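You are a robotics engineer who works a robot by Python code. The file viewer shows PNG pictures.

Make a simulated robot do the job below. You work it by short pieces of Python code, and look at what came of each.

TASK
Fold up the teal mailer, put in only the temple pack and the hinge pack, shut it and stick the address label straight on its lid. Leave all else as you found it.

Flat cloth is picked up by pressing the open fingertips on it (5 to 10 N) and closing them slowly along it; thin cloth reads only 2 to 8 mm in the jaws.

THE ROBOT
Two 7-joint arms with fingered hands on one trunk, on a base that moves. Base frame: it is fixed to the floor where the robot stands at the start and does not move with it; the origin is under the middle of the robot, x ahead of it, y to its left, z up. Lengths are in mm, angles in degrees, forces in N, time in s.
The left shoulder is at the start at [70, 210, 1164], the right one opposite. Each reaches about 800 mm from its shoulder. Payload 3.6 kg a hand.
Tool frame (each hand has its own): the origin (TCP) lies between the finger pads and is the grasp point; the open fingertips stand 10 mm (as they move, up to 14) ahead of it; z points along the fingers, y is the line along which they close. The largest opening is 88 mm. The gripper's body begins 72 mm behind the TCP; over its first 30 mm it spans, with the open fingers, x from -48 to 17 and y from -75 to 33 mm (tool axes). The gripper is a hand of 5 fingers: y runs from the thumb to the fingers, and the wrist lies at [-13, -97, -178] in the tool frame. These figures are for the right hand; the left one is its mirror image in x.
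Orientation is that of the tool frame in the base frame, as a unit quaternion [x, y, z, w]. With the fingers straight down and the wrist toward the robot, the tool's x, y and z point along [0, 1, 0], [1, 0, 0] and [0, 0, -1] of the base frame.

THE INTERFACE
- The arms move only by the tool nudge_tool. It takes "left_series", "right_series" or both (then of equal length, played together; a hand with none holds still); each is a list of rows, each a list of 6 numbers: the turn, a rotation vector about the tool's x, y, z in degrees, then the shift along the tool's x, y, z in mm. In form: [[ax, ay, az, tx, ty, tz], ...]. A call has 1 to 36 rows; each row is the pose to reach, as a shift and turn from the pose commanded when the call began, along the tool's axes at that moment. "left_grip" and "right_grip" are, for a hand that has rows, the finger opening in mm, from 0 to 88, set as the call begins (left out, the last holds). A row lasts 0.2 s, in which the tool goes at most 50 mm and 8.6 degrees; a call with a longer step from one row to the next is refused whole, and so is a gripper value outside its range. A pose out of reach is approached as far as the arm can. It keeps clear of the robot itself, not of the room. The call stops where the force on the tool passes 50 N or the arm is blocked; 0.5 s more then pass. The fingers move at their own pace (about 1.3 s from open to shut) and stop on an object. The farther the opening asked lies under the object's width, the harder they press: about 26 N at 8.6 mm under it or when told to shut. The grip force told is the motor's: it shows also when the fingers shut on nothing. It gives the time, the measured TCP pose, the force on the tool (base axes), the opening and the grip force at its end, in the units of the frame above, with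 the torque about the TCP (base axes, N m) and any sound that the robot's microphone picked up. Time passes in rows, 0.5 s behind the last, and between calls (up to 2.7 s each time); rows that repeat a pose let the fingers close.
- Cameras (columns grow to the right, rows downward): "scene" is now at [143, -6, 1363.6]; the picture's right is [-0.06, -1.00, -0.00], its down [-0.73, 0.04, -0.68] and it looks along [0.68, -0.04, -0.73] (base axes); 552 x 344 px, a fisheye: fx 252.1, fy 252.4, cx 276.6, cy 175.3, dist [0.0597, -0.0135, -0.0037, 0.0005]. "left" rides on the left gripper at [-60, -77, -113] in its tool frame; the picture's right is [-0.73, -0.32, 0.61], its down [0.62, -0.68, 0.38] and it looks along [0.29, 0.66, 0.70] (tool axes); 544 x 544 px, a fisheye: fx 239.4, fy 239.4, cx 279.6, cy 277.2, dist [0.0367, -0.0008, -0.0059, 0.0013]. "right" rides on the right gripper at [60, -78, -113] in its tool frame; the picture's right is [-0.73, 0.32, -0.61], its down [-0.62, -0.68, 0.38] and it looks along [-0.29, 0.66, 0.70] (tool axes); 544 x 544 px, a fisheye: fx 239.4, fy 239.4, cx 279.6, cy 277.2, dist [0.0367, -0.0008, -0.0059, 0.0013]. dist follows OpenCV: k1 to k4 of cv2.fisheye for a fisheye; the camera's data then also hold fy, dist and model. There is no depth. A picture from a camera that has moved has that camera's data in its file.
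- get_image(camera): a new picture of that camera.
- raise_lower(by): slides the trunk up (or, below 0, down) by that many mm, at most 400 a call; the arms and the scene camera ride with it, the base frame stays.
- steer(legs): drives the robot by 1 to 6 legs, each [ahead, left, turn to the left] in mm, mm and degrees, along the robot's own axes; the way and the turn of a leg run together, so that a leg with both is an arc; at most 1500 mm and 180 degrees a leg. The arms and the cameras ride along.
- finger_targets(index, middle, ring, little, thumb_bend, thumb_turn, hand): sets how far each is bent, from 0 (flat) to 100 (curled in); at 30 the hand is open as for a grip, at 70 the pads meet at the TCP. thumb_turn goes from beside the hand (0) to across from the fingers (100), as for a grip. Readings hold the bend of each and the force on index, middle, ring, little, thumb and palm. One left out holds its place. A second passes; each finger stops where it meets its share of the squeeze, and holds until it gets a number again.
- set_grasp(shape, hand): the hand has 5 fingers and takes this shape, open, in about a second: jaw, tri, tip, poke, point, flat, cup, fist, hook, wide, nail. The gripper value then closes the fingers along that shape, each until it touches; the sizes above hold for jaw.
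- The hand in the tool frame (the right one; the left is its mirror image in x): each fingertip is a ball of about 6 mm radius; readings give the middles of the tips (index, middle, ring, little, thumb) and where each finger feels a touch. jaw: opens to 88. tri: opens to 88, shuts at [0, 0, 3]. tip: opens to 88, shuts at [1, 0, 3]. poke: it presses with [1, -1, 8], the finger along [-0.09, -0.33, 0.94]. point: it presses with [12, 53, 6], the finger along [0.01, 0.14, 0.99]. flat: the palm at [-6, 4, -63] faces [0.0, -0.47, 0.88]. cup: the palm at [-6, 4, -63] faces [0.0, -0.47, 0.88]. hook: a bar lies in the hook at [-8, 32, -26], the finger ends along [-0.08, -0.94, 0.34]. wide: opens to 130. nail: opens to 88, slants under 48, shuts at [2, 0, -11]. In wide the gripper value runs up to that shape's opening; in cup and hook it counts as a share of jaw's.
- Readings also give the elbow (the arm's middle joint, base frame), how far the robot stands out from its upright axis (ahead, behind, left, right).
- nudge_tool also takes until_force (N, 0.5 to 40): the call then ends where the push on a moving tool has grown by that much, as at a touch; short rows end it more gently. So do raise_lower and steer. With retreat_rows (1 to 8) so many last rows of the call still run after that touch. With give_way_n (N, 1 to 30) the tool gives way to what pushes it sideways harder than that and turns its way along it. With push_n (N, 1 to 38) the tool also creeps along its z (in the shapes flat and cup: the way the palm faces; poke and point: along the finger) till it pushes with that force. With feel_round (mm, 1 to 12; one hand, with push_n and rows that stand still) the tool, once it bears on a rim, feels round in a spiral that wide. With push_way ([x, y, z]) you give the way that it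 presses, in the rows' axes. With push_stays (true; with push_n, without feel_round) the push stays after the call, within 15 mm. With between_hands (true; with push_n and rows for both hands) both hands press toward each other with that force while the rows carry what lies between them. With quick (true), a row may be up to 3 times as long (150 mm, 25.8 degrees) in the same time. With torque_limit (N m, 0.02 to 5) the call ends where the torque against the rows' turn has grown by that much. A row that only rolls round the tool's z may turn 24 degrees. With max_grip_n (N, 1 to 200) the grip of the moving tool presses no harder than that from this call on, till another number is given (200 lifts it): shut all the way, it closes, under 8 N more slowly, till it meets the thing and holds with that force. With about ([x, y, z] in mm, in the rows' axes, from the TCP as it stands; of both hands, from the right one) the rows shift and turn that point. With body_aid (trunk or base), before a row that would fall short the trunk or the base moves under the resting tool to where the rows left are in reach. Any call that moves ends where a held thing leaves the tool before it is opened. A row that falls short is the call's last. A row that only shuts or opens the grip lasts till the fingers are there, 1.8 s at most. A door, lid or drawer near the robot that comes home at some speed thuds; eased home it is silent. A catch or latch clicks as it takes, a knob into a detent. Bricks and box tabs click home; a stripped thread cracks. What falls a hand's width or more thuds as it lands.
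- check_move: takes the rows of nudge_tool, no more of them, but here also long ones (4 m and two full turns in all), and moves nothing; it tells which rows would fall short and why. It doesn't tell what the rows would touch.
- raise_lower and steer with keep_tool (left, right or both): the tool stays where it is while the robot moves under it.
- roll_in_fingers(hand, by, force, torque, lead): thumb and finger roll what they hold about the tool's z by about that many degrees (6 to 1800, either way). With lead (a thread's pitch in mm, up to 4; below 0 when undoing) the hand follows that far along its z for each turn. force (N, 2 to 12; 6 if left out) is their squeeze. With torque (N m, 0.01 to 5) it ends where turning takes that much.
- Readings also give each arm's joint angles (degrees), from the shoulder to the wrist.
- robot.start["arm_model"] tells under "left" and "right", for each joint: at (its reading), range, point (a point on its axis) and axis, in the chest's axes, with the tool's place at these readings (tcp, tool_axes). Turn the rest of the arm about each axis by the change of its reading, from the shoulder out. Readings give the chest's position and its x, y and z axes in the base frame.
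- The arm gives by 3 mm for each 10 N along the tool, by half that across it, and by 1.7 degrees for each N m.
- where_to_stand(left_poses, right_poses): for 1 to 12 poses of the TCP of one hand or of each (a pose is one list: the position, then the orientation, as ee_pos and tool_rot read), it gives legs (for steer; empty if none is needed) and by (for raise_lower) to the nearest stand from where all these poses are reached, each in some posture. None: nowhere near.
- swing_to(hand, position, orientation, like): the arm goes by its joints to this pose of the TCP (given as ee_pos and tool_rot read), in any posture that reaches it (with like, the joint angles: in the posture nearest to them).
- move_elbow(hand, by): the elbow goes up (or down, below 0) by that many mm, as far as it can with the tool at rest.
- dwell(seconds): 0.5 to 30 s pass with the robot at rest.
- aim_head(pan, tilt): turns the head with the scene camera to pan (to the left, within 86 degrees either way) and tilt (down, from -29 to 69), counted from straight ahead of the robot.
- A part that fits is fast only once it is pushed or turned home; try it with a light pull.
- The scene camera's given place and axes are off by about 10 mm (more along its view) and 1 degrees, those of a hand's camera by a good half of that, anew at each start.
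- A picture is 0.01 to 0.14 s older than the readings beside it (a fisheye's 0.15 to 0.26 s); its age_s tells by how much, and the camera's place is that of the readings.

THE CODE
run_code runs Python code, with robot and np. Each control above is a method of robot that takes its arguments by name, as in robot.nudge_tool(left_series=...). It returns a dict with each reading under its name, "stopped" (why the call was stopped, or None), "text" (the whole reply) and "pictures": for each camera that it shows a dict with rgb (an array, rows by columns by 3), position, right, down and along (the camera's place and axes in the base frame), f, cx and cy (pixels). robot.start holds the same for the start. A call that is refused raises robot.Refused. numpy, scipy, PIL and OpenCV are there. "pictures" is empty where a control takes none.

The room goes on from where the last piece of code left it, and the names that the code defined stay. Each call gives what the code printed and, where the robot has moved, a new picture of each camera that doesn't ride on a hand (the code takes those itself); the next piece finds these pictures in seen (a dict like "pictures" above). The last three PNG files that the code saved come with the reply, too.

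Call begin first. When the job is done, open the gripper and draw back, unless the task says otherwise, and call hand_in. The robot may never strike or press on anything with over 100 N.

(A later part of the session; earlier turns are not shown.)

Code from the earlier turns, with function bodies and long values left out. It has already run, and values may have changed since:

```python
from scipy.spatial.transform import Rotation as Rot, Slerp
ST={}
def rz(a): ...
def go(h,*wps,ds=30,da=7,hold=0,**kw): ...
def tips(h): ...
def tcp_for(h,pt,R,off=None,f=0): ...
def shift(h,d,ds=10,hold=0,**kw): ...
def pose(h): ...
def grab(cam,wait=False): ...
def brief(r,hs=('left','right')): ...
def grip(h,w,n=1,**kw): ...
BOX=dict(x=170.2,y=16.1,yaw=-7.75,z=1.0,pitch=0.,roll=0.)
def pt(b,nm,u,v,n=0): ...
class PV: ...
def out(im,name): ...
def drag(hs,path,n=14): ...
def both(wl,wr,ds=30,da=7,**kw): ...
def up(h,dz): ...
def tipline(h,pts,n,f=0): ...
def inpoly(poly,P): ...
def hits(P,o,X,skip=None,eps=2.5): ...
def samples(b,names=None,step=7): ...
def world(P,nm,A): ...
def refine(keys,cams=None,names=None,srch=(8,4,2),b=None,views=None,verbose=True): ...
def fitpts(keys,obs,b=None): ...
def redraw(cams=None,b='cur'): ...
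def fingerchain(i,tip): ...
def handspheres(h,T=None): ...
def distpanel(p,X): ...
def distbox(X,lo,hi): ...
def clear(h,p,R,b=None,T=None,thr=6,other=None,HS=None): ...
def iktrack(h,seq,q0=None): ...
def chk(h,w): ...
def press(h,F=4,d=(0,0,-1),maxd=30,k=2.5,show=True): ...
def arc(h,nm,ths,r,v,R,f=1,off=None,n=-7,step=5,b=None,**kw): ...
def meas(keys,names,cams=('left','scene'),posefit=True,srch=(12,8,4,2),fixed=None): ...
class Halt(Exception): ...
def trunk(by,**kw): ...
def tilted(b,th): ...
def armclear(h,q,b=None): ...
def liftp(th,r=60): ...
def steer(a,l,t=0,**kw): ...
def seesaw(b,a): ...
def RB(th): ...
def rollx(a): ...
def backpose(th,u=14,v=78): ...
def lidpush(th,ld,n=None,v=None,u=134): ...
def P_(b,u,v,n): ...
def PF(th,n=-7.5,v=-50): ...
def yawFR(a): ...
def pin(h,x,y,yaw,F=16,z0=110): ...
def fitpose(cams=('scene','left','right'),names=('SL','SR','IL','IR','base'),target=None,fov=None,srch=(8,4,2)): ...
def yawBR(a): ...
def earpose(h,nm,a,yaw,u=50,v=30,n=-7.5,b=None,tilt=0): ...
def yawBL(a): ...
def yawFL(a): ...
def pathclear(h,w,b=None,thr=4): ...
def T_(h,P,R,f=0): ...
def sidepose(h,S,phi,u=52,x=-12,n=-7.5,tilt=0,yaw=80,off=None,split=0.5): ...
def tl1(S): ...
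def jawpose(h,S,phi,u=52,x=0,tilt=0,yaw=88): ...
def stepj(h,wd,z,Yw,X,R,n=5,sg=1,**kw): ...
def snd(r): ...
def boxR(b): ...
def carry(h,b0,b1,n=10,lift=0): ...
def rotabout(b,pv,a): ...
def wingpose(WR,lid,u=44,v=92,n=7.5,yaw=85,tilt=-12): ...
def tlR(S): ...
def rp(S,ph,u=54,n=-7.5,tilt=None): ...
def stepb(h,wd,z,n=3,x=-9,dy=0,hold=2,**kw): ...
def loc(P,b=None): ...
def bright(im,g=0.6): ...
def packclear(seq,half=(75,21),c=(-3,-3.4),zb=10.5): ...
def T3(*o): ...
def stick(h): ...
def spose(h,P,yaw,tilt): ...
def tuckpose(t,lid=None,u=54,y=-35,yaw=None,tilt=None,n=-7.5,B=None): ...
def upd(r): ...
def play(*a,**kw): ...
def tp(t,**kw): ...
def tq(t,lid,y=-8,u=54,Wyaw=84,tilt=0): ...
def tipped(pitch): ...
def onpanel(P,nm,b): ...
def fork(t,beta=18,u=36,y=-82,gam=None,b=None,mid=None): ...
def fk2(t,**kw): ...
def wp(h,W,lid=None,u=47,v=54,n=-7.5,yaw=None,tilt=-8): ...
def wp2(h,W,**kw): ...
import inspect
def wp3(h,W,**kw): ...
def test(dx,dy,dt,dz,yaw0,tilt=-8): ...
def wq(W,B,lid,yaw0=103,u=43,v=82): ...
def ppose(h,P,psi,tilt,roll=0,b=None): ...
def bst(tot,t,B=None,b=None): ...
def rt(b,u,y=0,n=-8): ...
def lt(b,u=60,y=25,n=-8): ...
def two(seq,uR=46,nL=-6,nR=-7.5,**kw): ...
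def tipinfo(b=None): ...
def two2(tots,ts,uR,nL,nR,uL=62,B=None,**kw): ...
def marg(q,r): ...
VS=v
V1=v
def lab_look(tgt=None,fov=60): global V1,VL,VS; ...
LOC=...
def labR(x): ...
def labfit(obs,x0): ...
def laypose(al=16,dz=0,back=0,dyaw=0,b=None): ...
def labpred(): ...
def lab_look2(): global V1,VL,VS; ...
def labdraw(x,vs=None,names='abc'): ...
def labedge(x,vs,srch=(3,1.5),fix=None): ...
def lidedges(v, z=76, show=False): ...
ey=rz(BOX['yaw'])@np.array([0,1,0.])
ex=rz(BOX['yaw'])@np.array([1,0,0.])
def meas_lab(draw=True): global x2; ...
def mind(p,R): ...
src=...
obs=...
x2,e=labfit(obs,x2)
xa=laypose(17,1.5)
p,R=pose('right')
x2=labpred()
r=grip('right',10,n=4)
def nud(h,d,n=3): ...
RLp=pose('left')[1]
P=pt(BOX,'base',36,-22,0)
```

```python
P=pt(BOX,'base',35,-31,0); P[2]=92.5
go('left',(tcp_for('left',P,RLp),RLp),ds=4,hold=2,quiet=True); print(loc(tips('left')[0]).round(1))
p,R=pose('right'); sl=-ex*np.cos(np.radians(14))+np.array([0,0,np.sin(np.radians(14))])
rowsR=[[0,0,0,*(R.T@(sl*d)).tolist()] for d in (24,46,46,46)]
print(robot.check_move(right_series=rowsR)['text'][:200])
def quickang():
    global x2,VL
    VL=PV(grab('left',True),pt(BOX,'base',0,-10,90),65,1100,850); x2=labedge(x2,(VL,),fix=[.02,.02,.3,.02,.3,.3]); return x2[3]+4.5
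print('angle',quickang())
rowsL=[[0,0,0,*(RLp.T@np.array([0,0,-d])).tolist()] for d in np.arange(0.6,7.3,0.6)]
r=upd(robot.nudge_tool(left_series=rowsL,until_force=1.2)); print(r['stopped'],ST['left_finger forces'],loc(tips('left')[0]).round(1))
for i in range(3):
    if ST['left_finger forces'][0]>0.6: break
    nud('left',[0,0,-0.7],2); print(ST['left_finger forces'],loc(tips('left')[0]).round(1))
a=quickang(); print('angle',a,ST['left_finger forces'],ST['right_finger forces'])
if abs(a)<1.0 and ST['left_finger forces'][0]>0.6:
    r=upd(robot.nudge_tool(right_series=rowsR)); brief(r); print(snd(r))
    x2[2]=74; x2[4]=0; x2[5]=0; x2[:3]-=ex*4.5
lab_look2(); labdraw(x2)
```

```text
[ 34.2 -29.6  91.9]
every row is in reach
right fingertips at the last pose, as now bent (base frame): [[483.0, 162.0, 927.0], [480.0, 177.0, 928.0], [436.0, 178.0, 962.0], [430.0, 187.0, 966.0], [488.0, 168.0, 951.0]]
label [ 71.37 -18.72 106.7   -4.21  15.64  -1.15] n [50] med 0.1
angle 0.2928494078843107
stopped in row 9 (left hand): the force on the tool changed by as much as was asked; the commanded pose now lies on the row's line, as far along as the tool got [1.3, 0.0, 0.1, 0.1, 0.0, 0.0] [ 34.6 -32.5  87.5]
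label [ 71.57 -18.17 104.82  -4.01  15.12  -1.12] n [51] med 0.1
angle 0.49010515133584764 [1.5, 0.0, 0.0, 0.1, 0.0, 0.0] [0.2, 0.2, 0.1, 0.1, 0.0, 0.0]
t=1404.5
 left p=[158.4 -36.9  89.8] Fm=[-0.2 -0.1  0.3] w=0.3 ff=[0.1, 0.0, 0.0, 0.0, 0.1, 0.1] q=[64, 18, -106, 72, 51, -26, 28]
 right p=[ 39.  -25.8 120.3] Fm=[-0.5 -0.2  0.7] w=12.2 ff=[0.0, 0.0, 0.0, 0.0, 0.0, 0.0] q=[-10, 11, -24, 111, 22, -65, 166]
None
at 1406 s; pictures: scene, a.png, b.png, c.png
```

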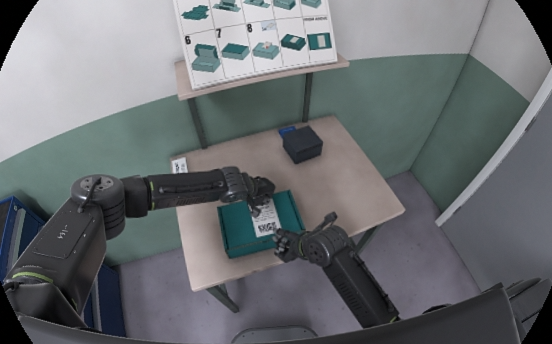

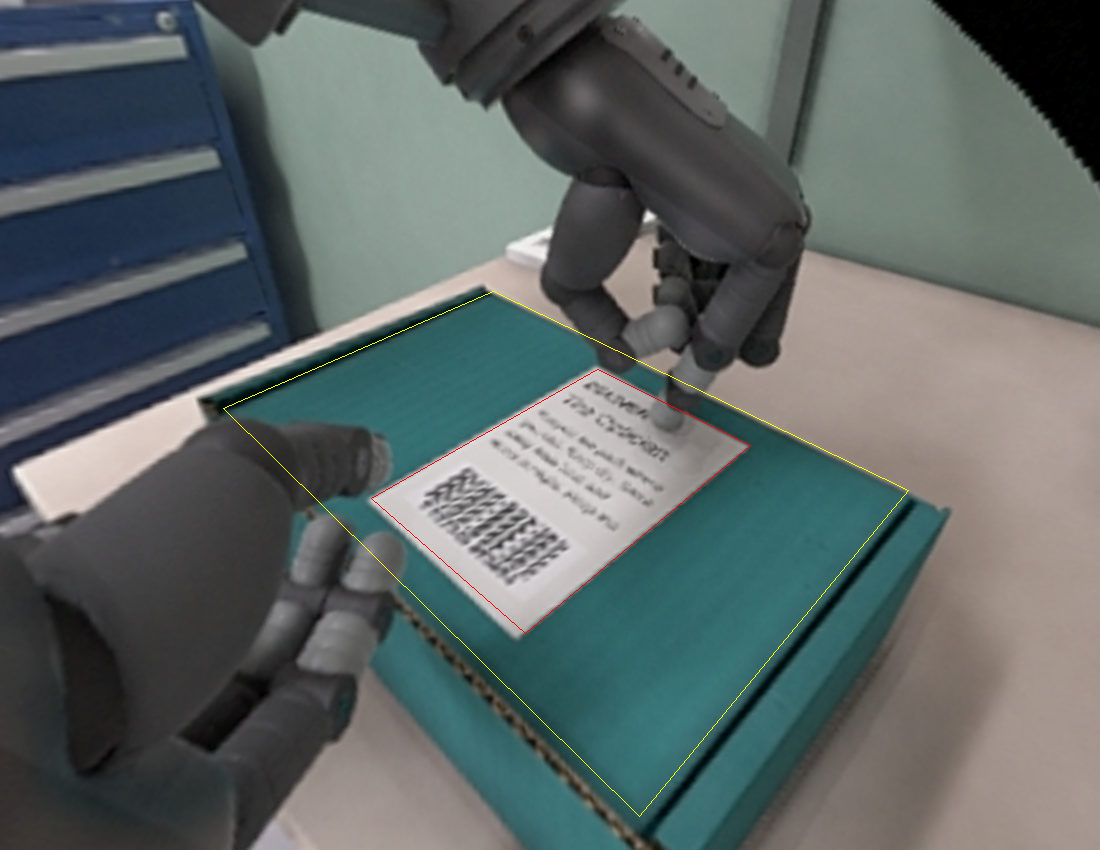

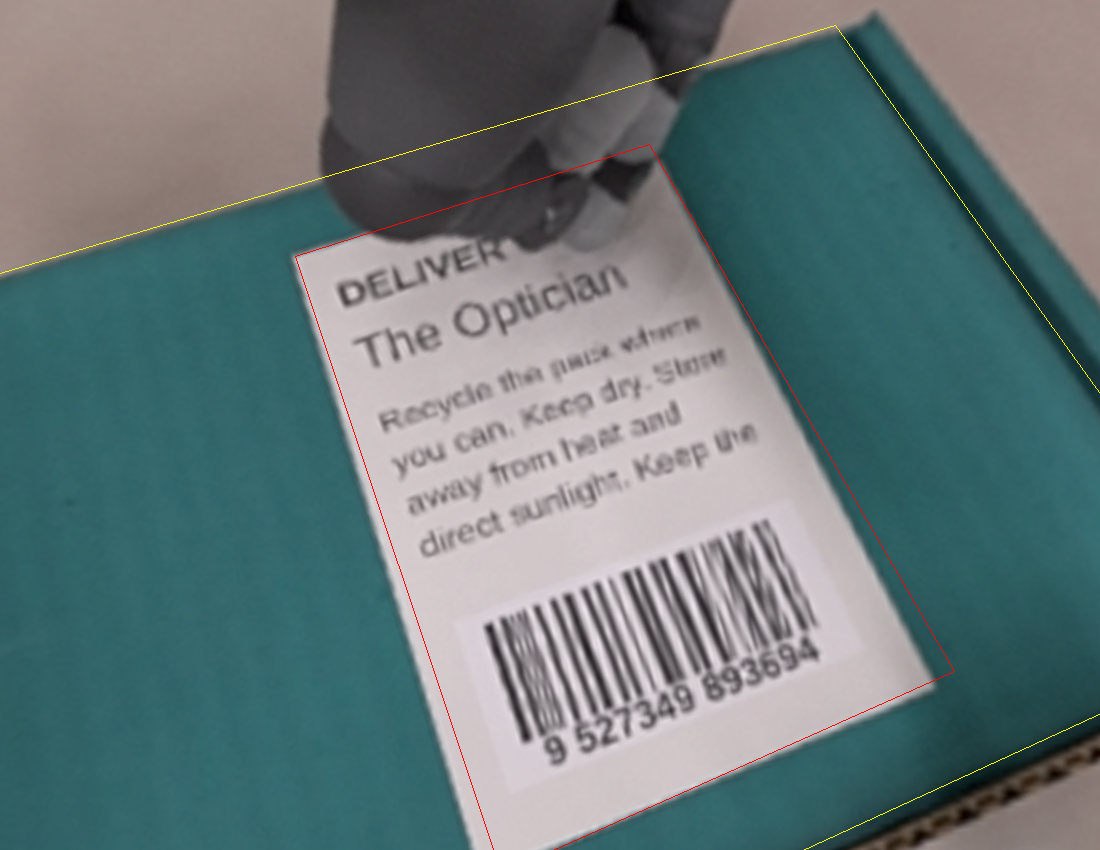

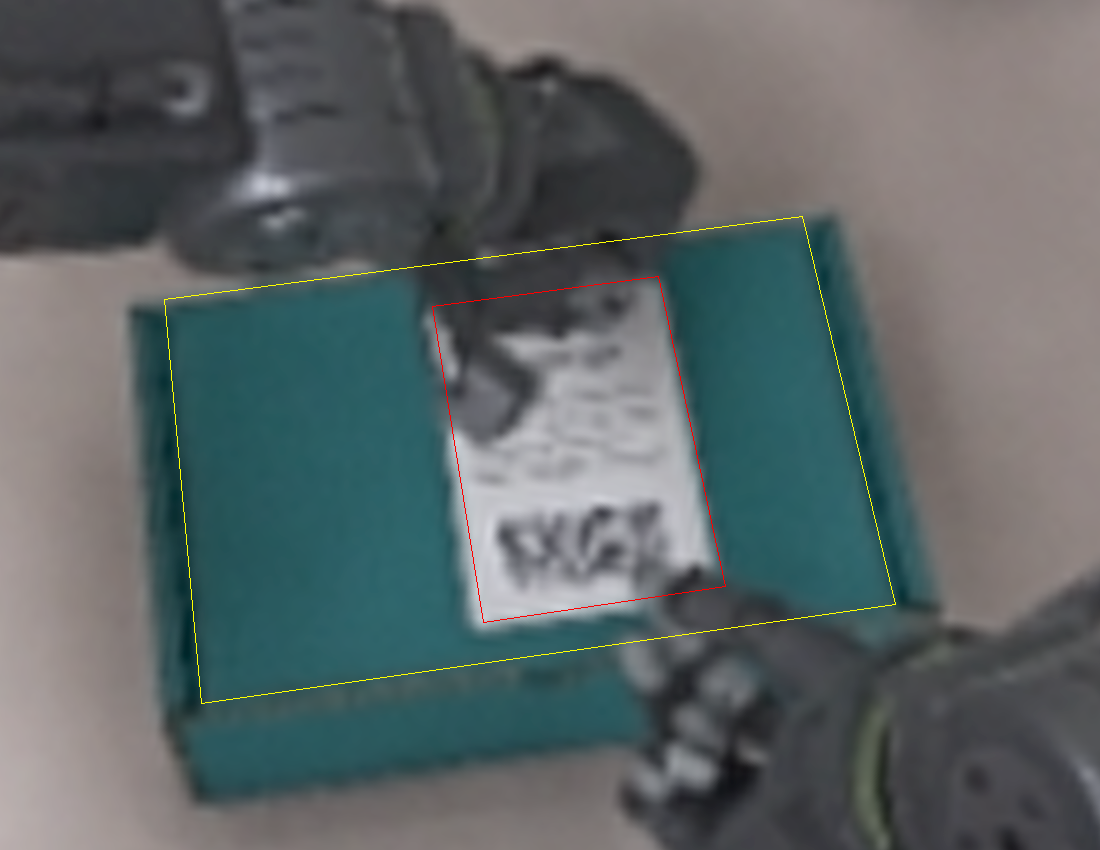

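```python
x2[3]=-5; x2[4]=-1
for i in range(2): x2=labedge(x2,(V1,VL,VS),srch=(8,5,3,1.5))
for v in (V1,VL,VS):
    y=labedge(x2,(v,),srch=(3,1.5),fix=[.02,.02,3,.02,3,3]); a=lidedges(v); print('  ',v.g['cam'],'label',round(y[3],2),'lid',np.round(a,2))
print({k:loc(x2[:3]+labR(x2)@LOC[k]).round(1).tolist() for k in LOC})
labdraw(x2)
```

```text
label [ 66.83 -14.94  70.68  -5.25  -2.26   0.78] n [83, 73, 50] med 0.3
label [ 66.83 -14.95  70.7   -5.24  -2.24   0.78] n [83, 73, 50] med 0.3
label [ 66.4  -15.21  70.95  -5.15  -2.2    1.  ] n [83] med 0.1
   right label -5.15 lid [-4.51 42.    0.11]
label [ 67.01 -14.53  70.76  -5.26  -2.14  -1.9 ] n [73] med 0.09
   left label -5.26 lid [-4.62 39.    0.13]
label [ 66.23 -14.57  70.72  -5.7   -2.25   0.76] n [50] med 0.11
   scene label -5.7 lid [-3.26  1.    0.  ]
{'FL': [-55.8, 22.3, 71.2], 'FR': [-56.9, -53.7, 70.2], 'BR': [58.3, -55.4, 74.7], 'BL': [59.4, 20.6, 75.7]}
at 1406 s; pictures: a.png, b.png, c.png
```

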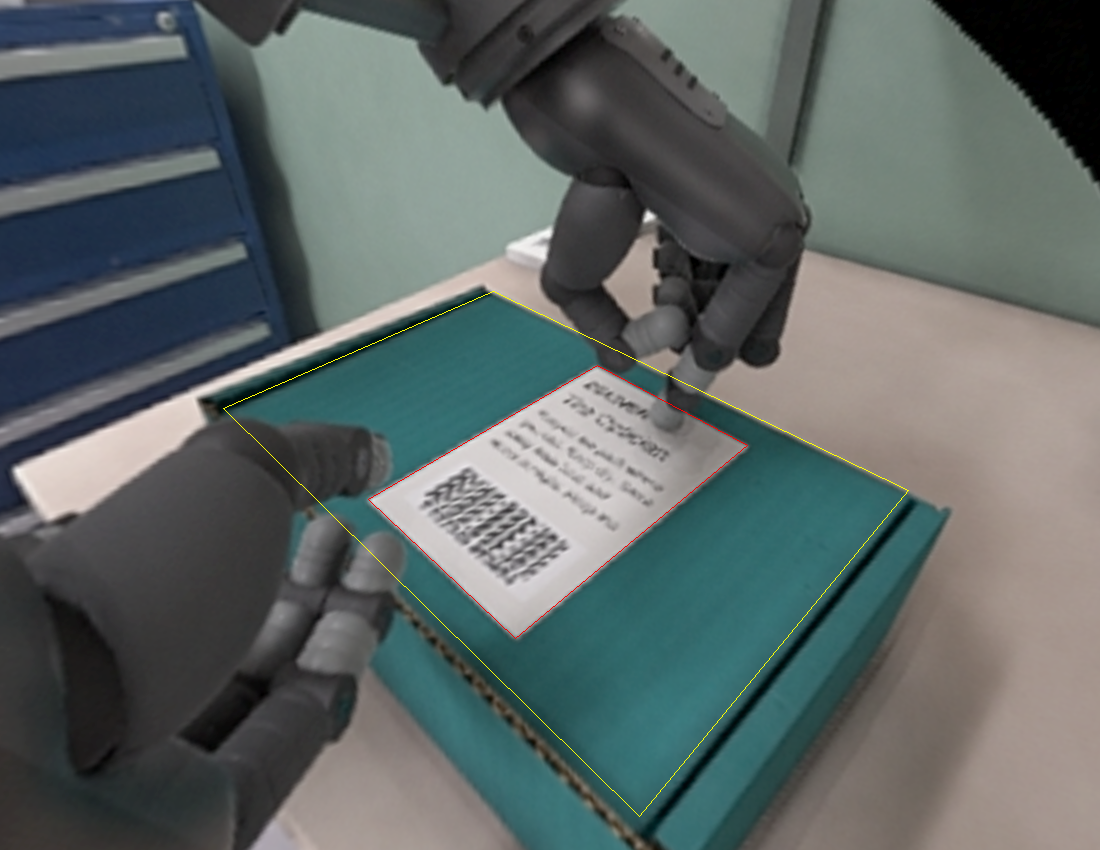

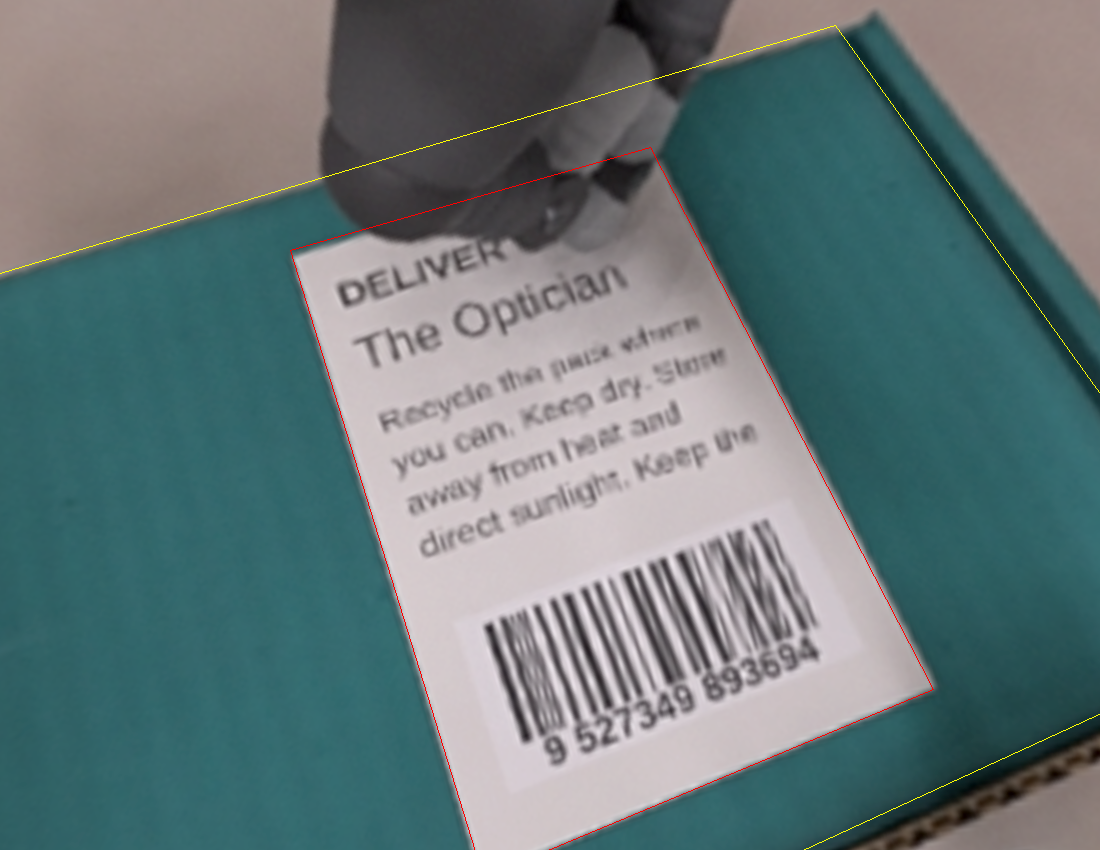

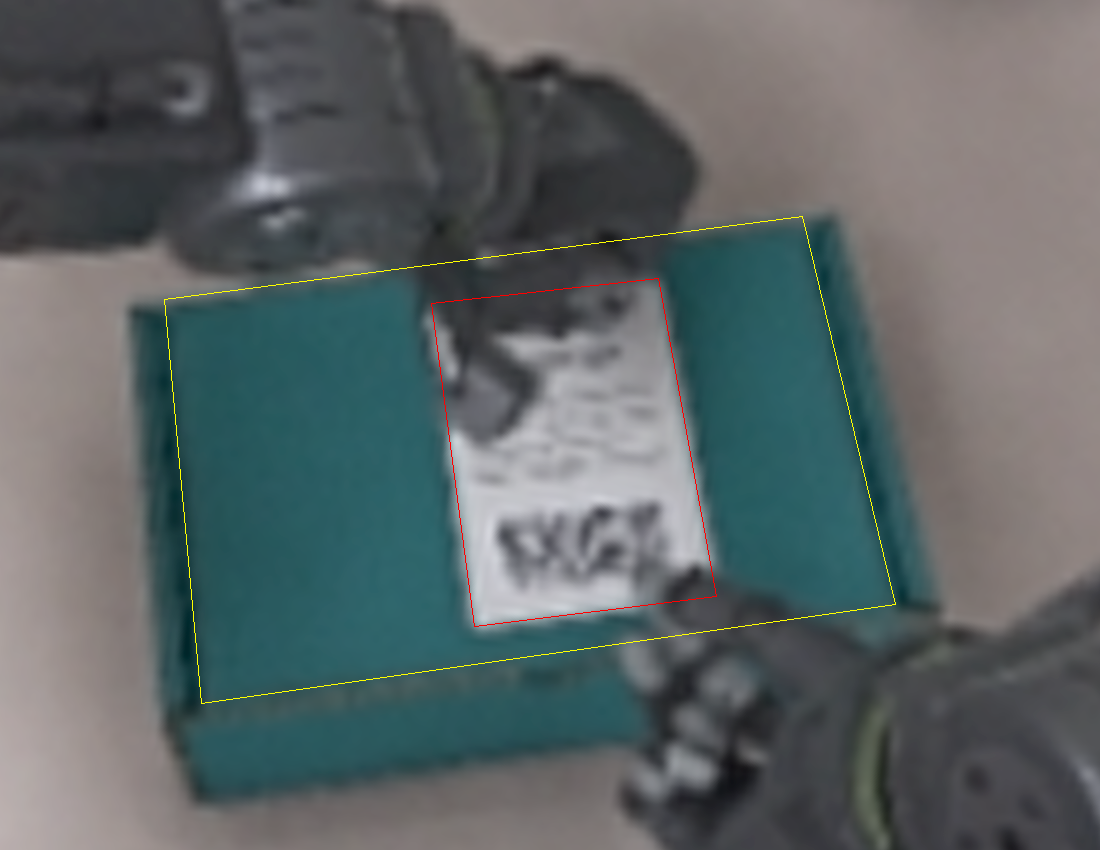

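```python
def labpt(u,v,n=0): return x2[:3]+labR(x2)@np.array([u,v,n])
XL0=x2.copy()
def dab(u,v,F=8,hold=10,show=True):
    P=XL0[:3]+labR(XL0)@np.array([u,v,0.]); 
    p=pose('left')[0]; t=tips('left')[0]; off=np.array([-2.4,-0.5,2.0])
    w=[(np.array([p[0],p[1],max(p[2],P[2]+18)]),RLp),(P+[0,0,16]-RLp@off,RLp),(P+[0,0,10.5]-RLp@off,RLp)]
    go('left',*w,ds=8,quiet=True,hold=1)
    rows=[[0,0,0,*(RLp.T@np.array([0,0,-d])).tolist()] for d in np.arange(1,9.1,1)]
    r=upd(robot.nudge_tool(left_series=rows,until_force=1.5))
    r=upd(robot.nudge_tool(left_series=[[0,0,0,0,0,0]]*hold,push_n=F,push_way=[0,0,1]))
    t=tips('left')[0]; print('dab',u,v,'tip',(labR(XL0).T@(t-XL0[:3])).round(1),'F',ST['left_finger forces'][0],r['stopped'],snd(r))
dab(57.6,0,F=7)
shift('left',[0,0,18],ds=6,quiet=True,hold=2)
lab_look2(); x2=labedge(x2,(V1,VL,VS)); print({k:loc(x2[:3]+labR(x2)@LOC[k]).round(1).tolist() for k in LOC}); labdraw(x2)
```

```text
dab 57.6 0 tip [57.3 -0.3  6.5] F 8.6 None None
label [ 67.24 -15.34  72.06  -5.23  -1.52   0.74] n [89, 64, 39] med 0.34
{'FL': [-55.4, 21.9, 72.6], 'FR': [-56.4, -54.1, 71.6], 'BR': [58.8, -55.7, 74.6], 'BL': [59.9, 20.2, 75.6]}
at 1415 s; pictures: scene, a.png, b.png, c.png
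```

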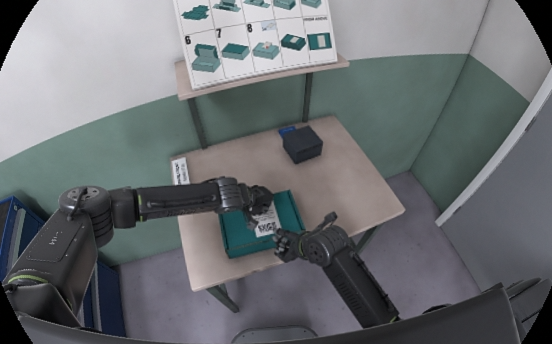

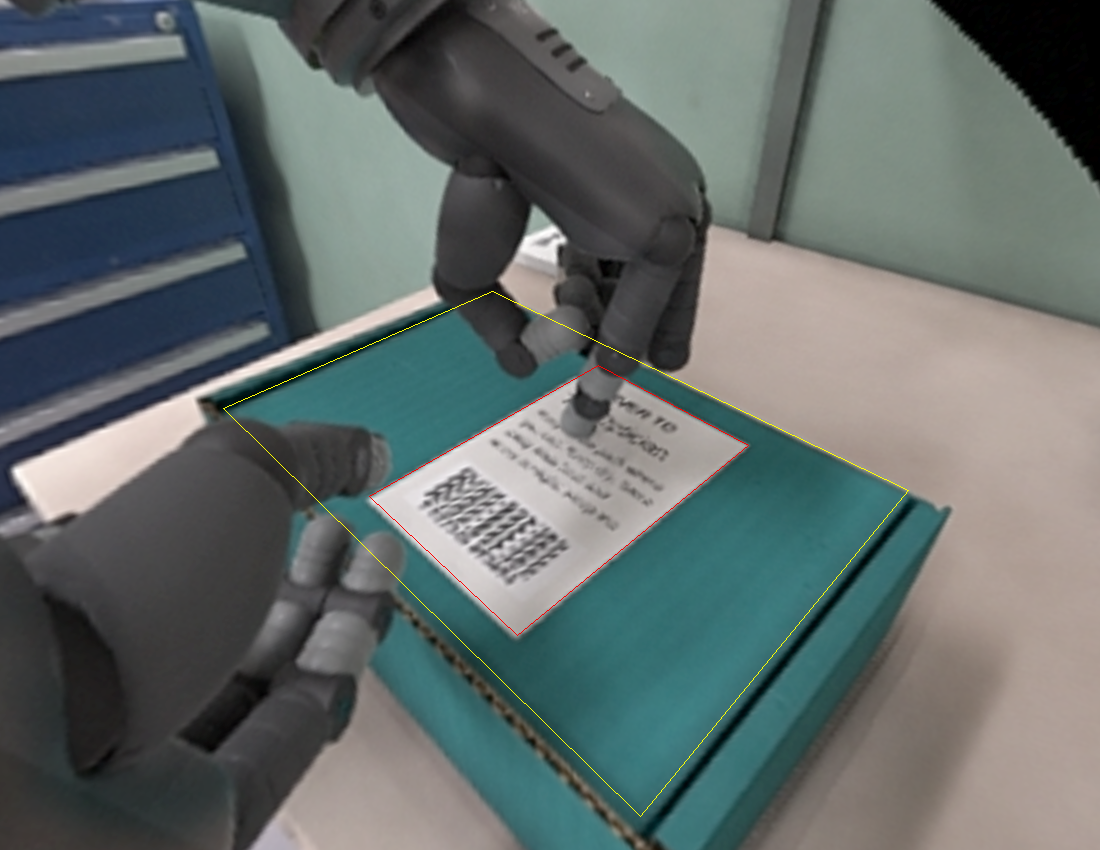

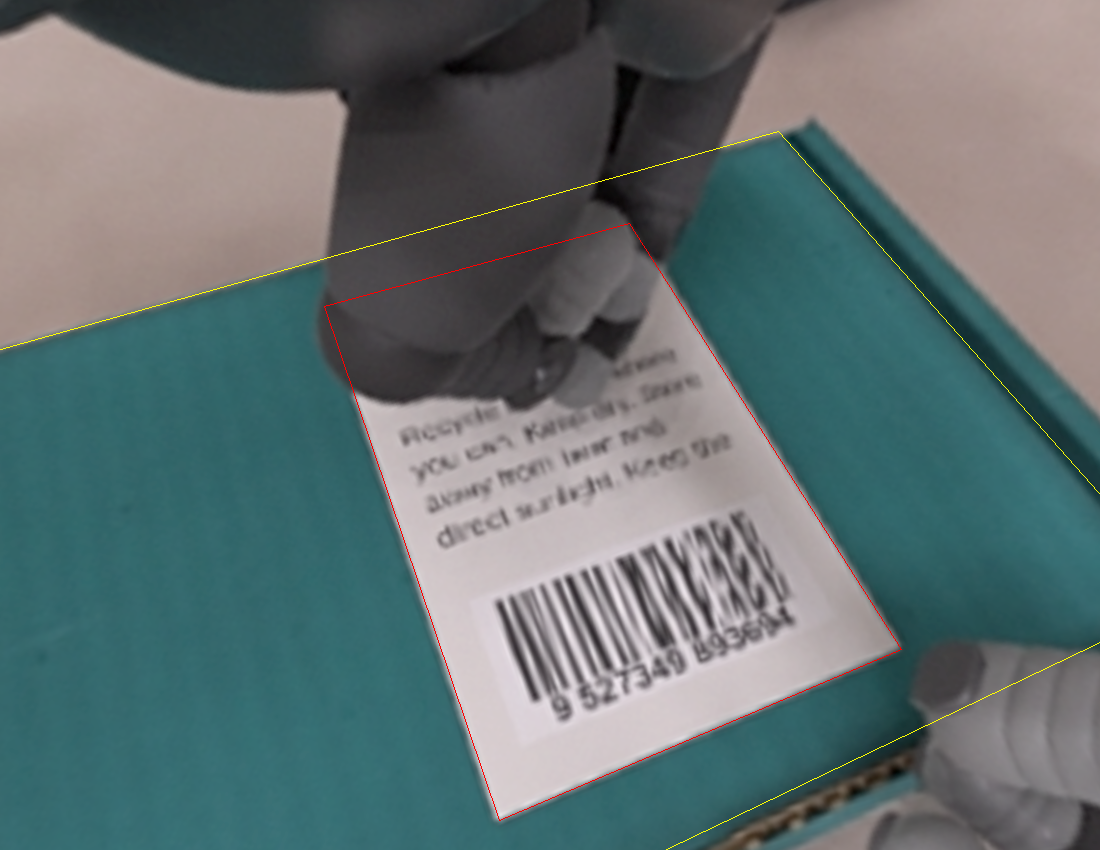

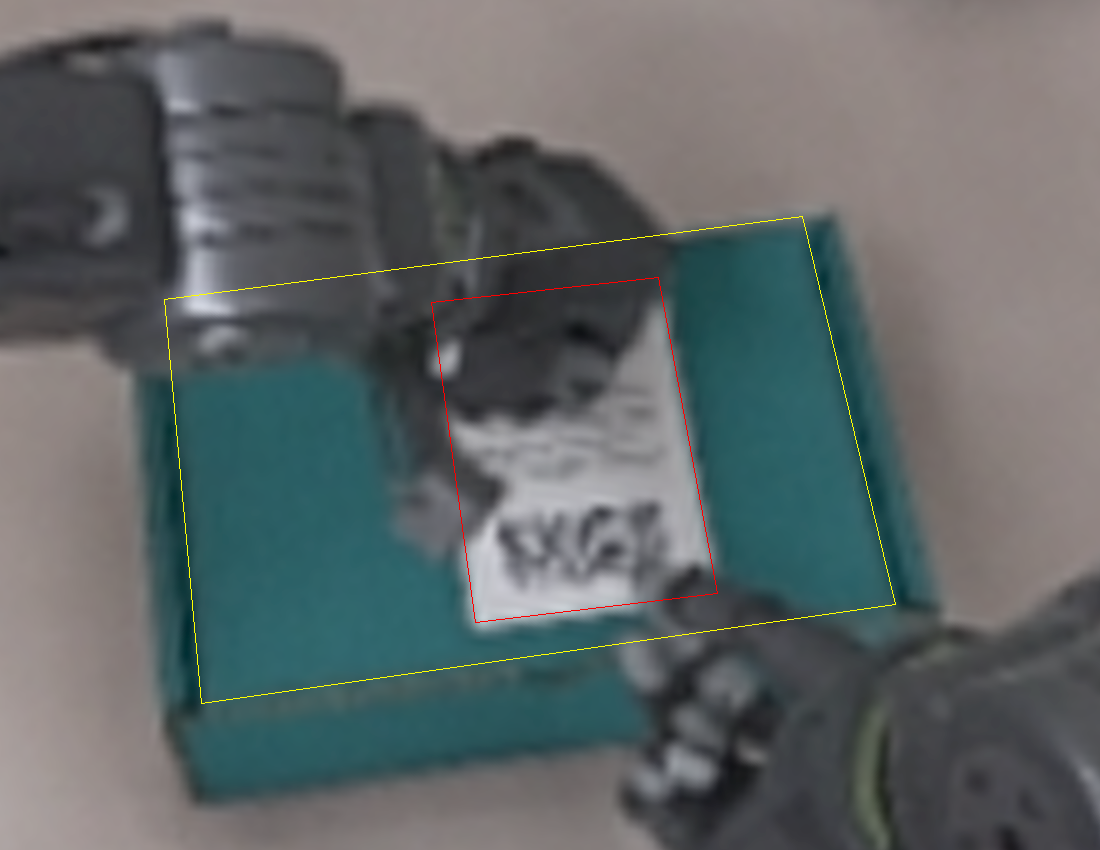

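```python
p,R=pose('right')
w=[(p+[-5,-60,25],R),(np.array([60,-215,170.]),rz(5)@R)]
pathclear('right',w); go('right',*w,quiet=True)
for u,v in ((84,0),(106,0),(106,29),(106,-29),(74,-29),(42,-29),(10,-29),(10,0),(10,29),(42,29),(74,29),(32,0)):
    dab(u,v,F=9,hold=9)
shift('left',[0,0,25],ds=6,quiet=True,hold=2)
lab_look2(); x2=labedge(x2,(V1,VL,VS)); print({k:loc(x2[:3]+labR(x2)@LOC[k]).round(1).tolist() for k in LOC}); labdraw(x2)
```

```text
right path: []  []
dab 84 0 tip [84.3  0.7  6.8] F 9.6 None None
dab 106 0 tip [105.6   1.2   6.1] F 10.4 None None
dab 106 29 tip [106.3  31.    6.1] F 9.7 None None
dab 106 -29 tip [107.7 -29.8   7.8] F 9.7 None None
dab 74 -29 tip [ 75.3 -27.8   8.5] F 9.7 None None
dab 42 -29 tip [ 44.2 -28.4   7.6] F 8.8 None None
dab 10 -29 tip [  4.1 -24.   10.1] F 4.6 None None
dab 10 0 tip [10.4  0.4  7.3] F 9.8 None None
dab 10 29 tip [ 8.1 29.4  6.2] F 5.4 None None
dab 42 29 tip [42.8 31.4  7.5] F 9.7 None None
dab 74 29 tip [73.9 30.2  6.1] F 8.6 None None
dab 32 0 tip [31.8 -1.8  7. ] F 7.4 None None
label [ 65.48 -14.99  74.65  -5.02  -0.26   0.96] n [60, 55, 38] med 0.3
{'FL': [-57.3, 22.1, 75.3], 'FR': [-58.1, -53.9, 74.0], 'BR': [57.2, -55.1, 74.5], 'BL': [58.0, 20.9, 75.8]}
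at 1485 s; pictures: scene, a.png, b.png, c.png
```

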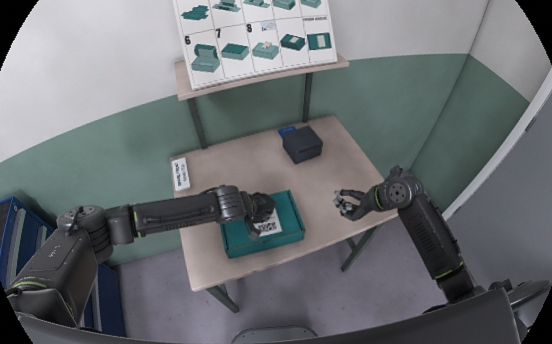

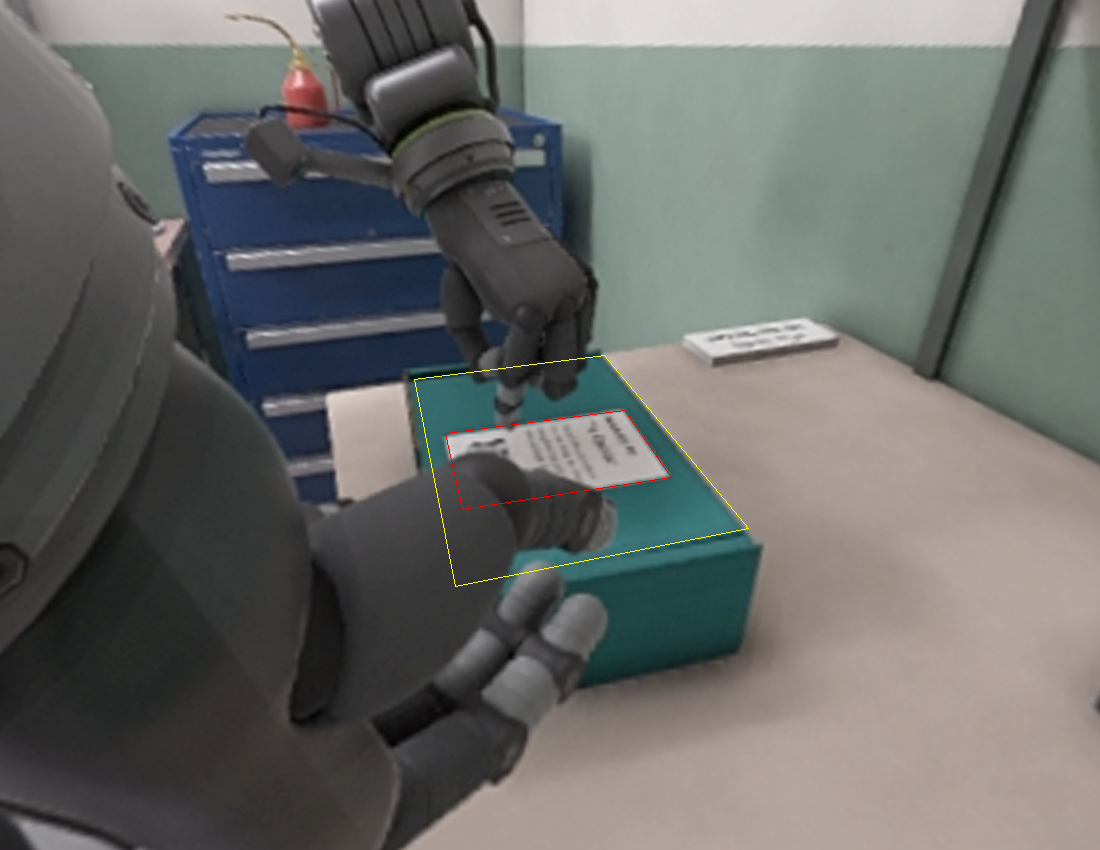

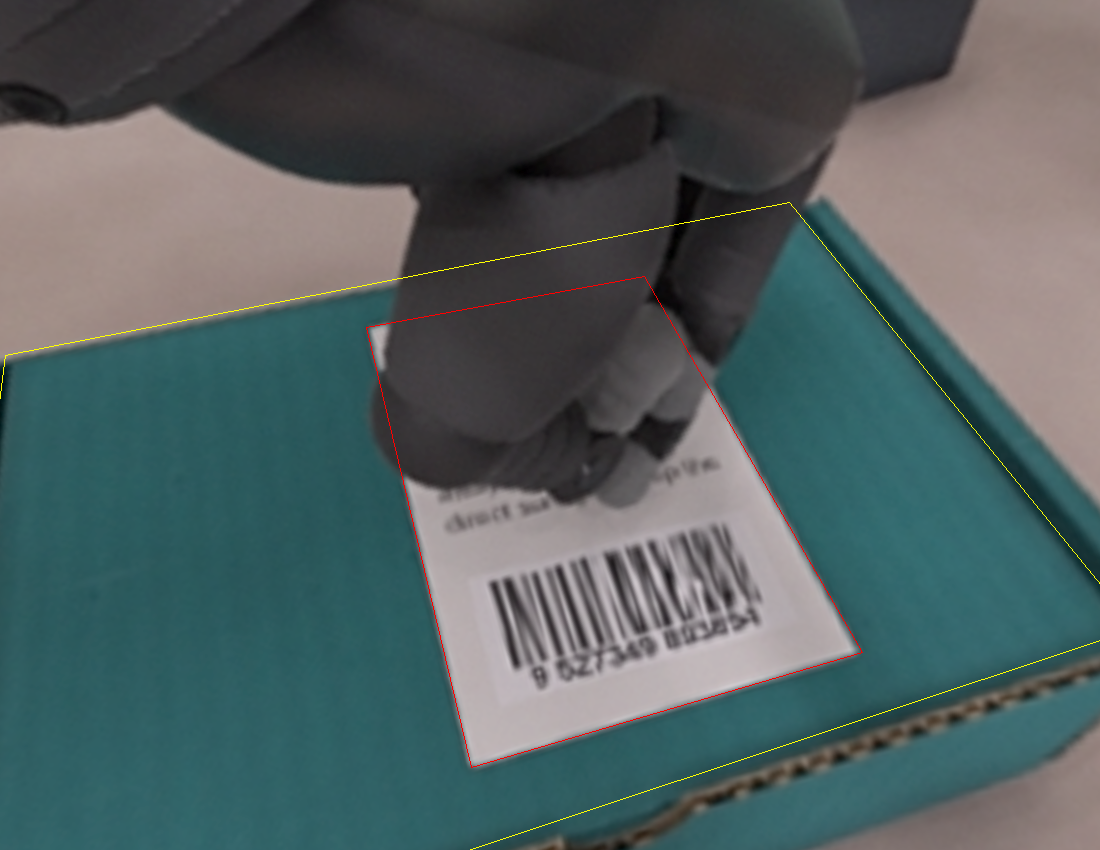

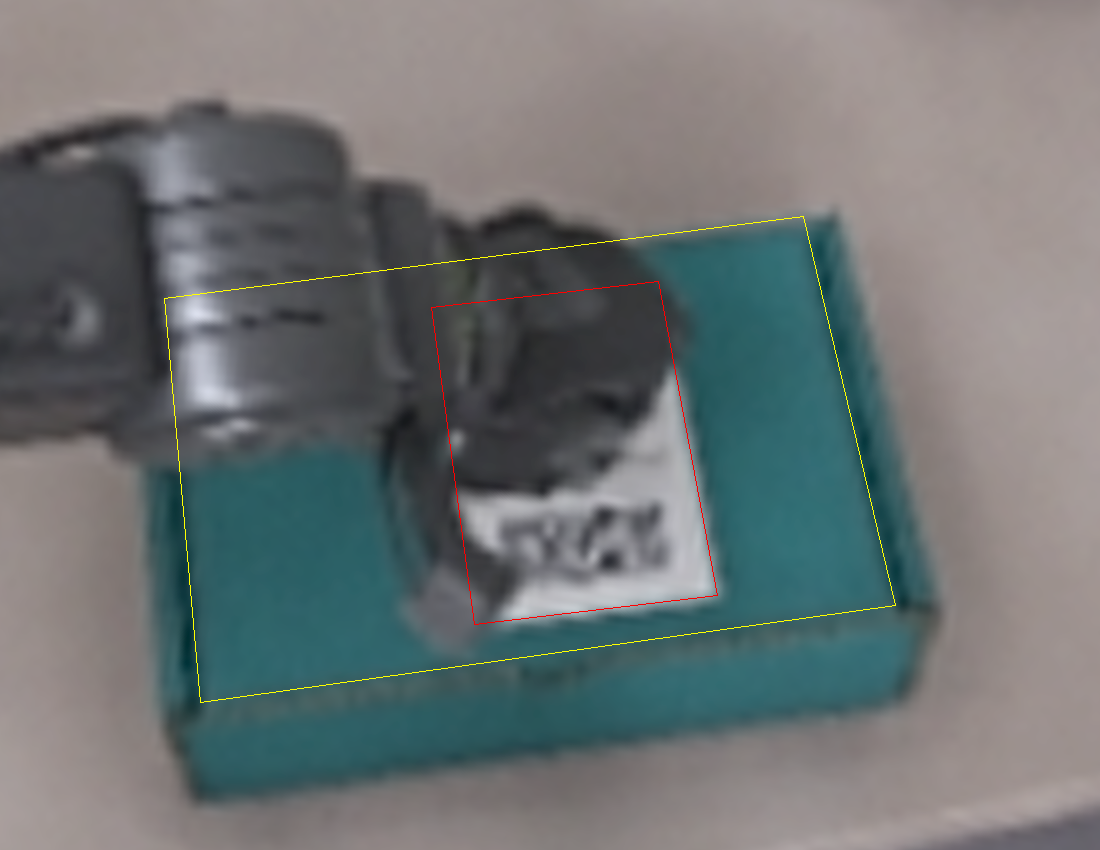

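```python
for u,v in ((11,-29),(11,29)): dab(u,v,F=9,hold=14)
dab(50,0,F=5,hold=8)
d=RLp.T@(ey*1.0)
rows=[[0,0,0,*(d*k).tolist()] for k in np.arange(1.5,15.1,1.5)]; rows+=[rows[-1]]*2
r=upd(robot.nudge_tool(left_series=rows,push_n=5,push_way=[0,0,1])); brief(r,['left']); print((labR(XL0).T@(tips('left')[0]-XL0[:3])).round(1))
shift('left',[0,0,20],ds=6,quiet=True)
xl=ppose('left',pt(BOX,'base',95,20,125),-60,0); go('left',(pose('left')[0]+[0,0,20],RLp),xl,ds=15,hold=3,quiet=True)
lab_look2(); b=dict(BOX); refine('x y yaw',views=[V1.g,VL.g,VS.g],b=b,srch=(6,4,2)); x2=labedge(x2,(V1,VL,VS)); print({k:loc(x2[:3]+labR(x2)@LOC[k],b).round(1).tolist() for k in LOC}); labdraw(x2)
```

```text
dab 11 -29 tip [  4.7 -23.4   7.4] F 8.8 None None
dab 11 29 tip [ 8.5 36.3  7.2] F 4.9 None None
dab 50 0 tip [50.6  0.4  6.5] F 5.4 None None
t=1508.5
 left p=[118.4  -3.8  81.1] Fm=[-0.1 -0.2  1.2] w=0.3 ff=[3.3, 0.0, 0.0, 0.0, 0.1, 0.0] q=[51, 27, -92, 85, 38, -35, 27]
  * left_touch: [[-4.6, -2.3, 7.5], None, None, None, None]
[46.1 17.6  7.4]
{'x': 123.4, 'y': -2.6, 'yaw': -4.3} n [293, 221, 482] med 0.25
label [ 65.44 -13.71  71.8   -5.28  -1.84  -0.32] n [63, 96, 96] med 0.29
{'FL': [-56.3, 22.6, 71.6], 'FR': [-57.7, -53.4, 72.0], 'BR': [57.6, -55.4, 75.7], 'BL': [58.9, 20.6, 75.3]}
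at 1514 s; pictures: scene, a.png, b.png, c.png
```

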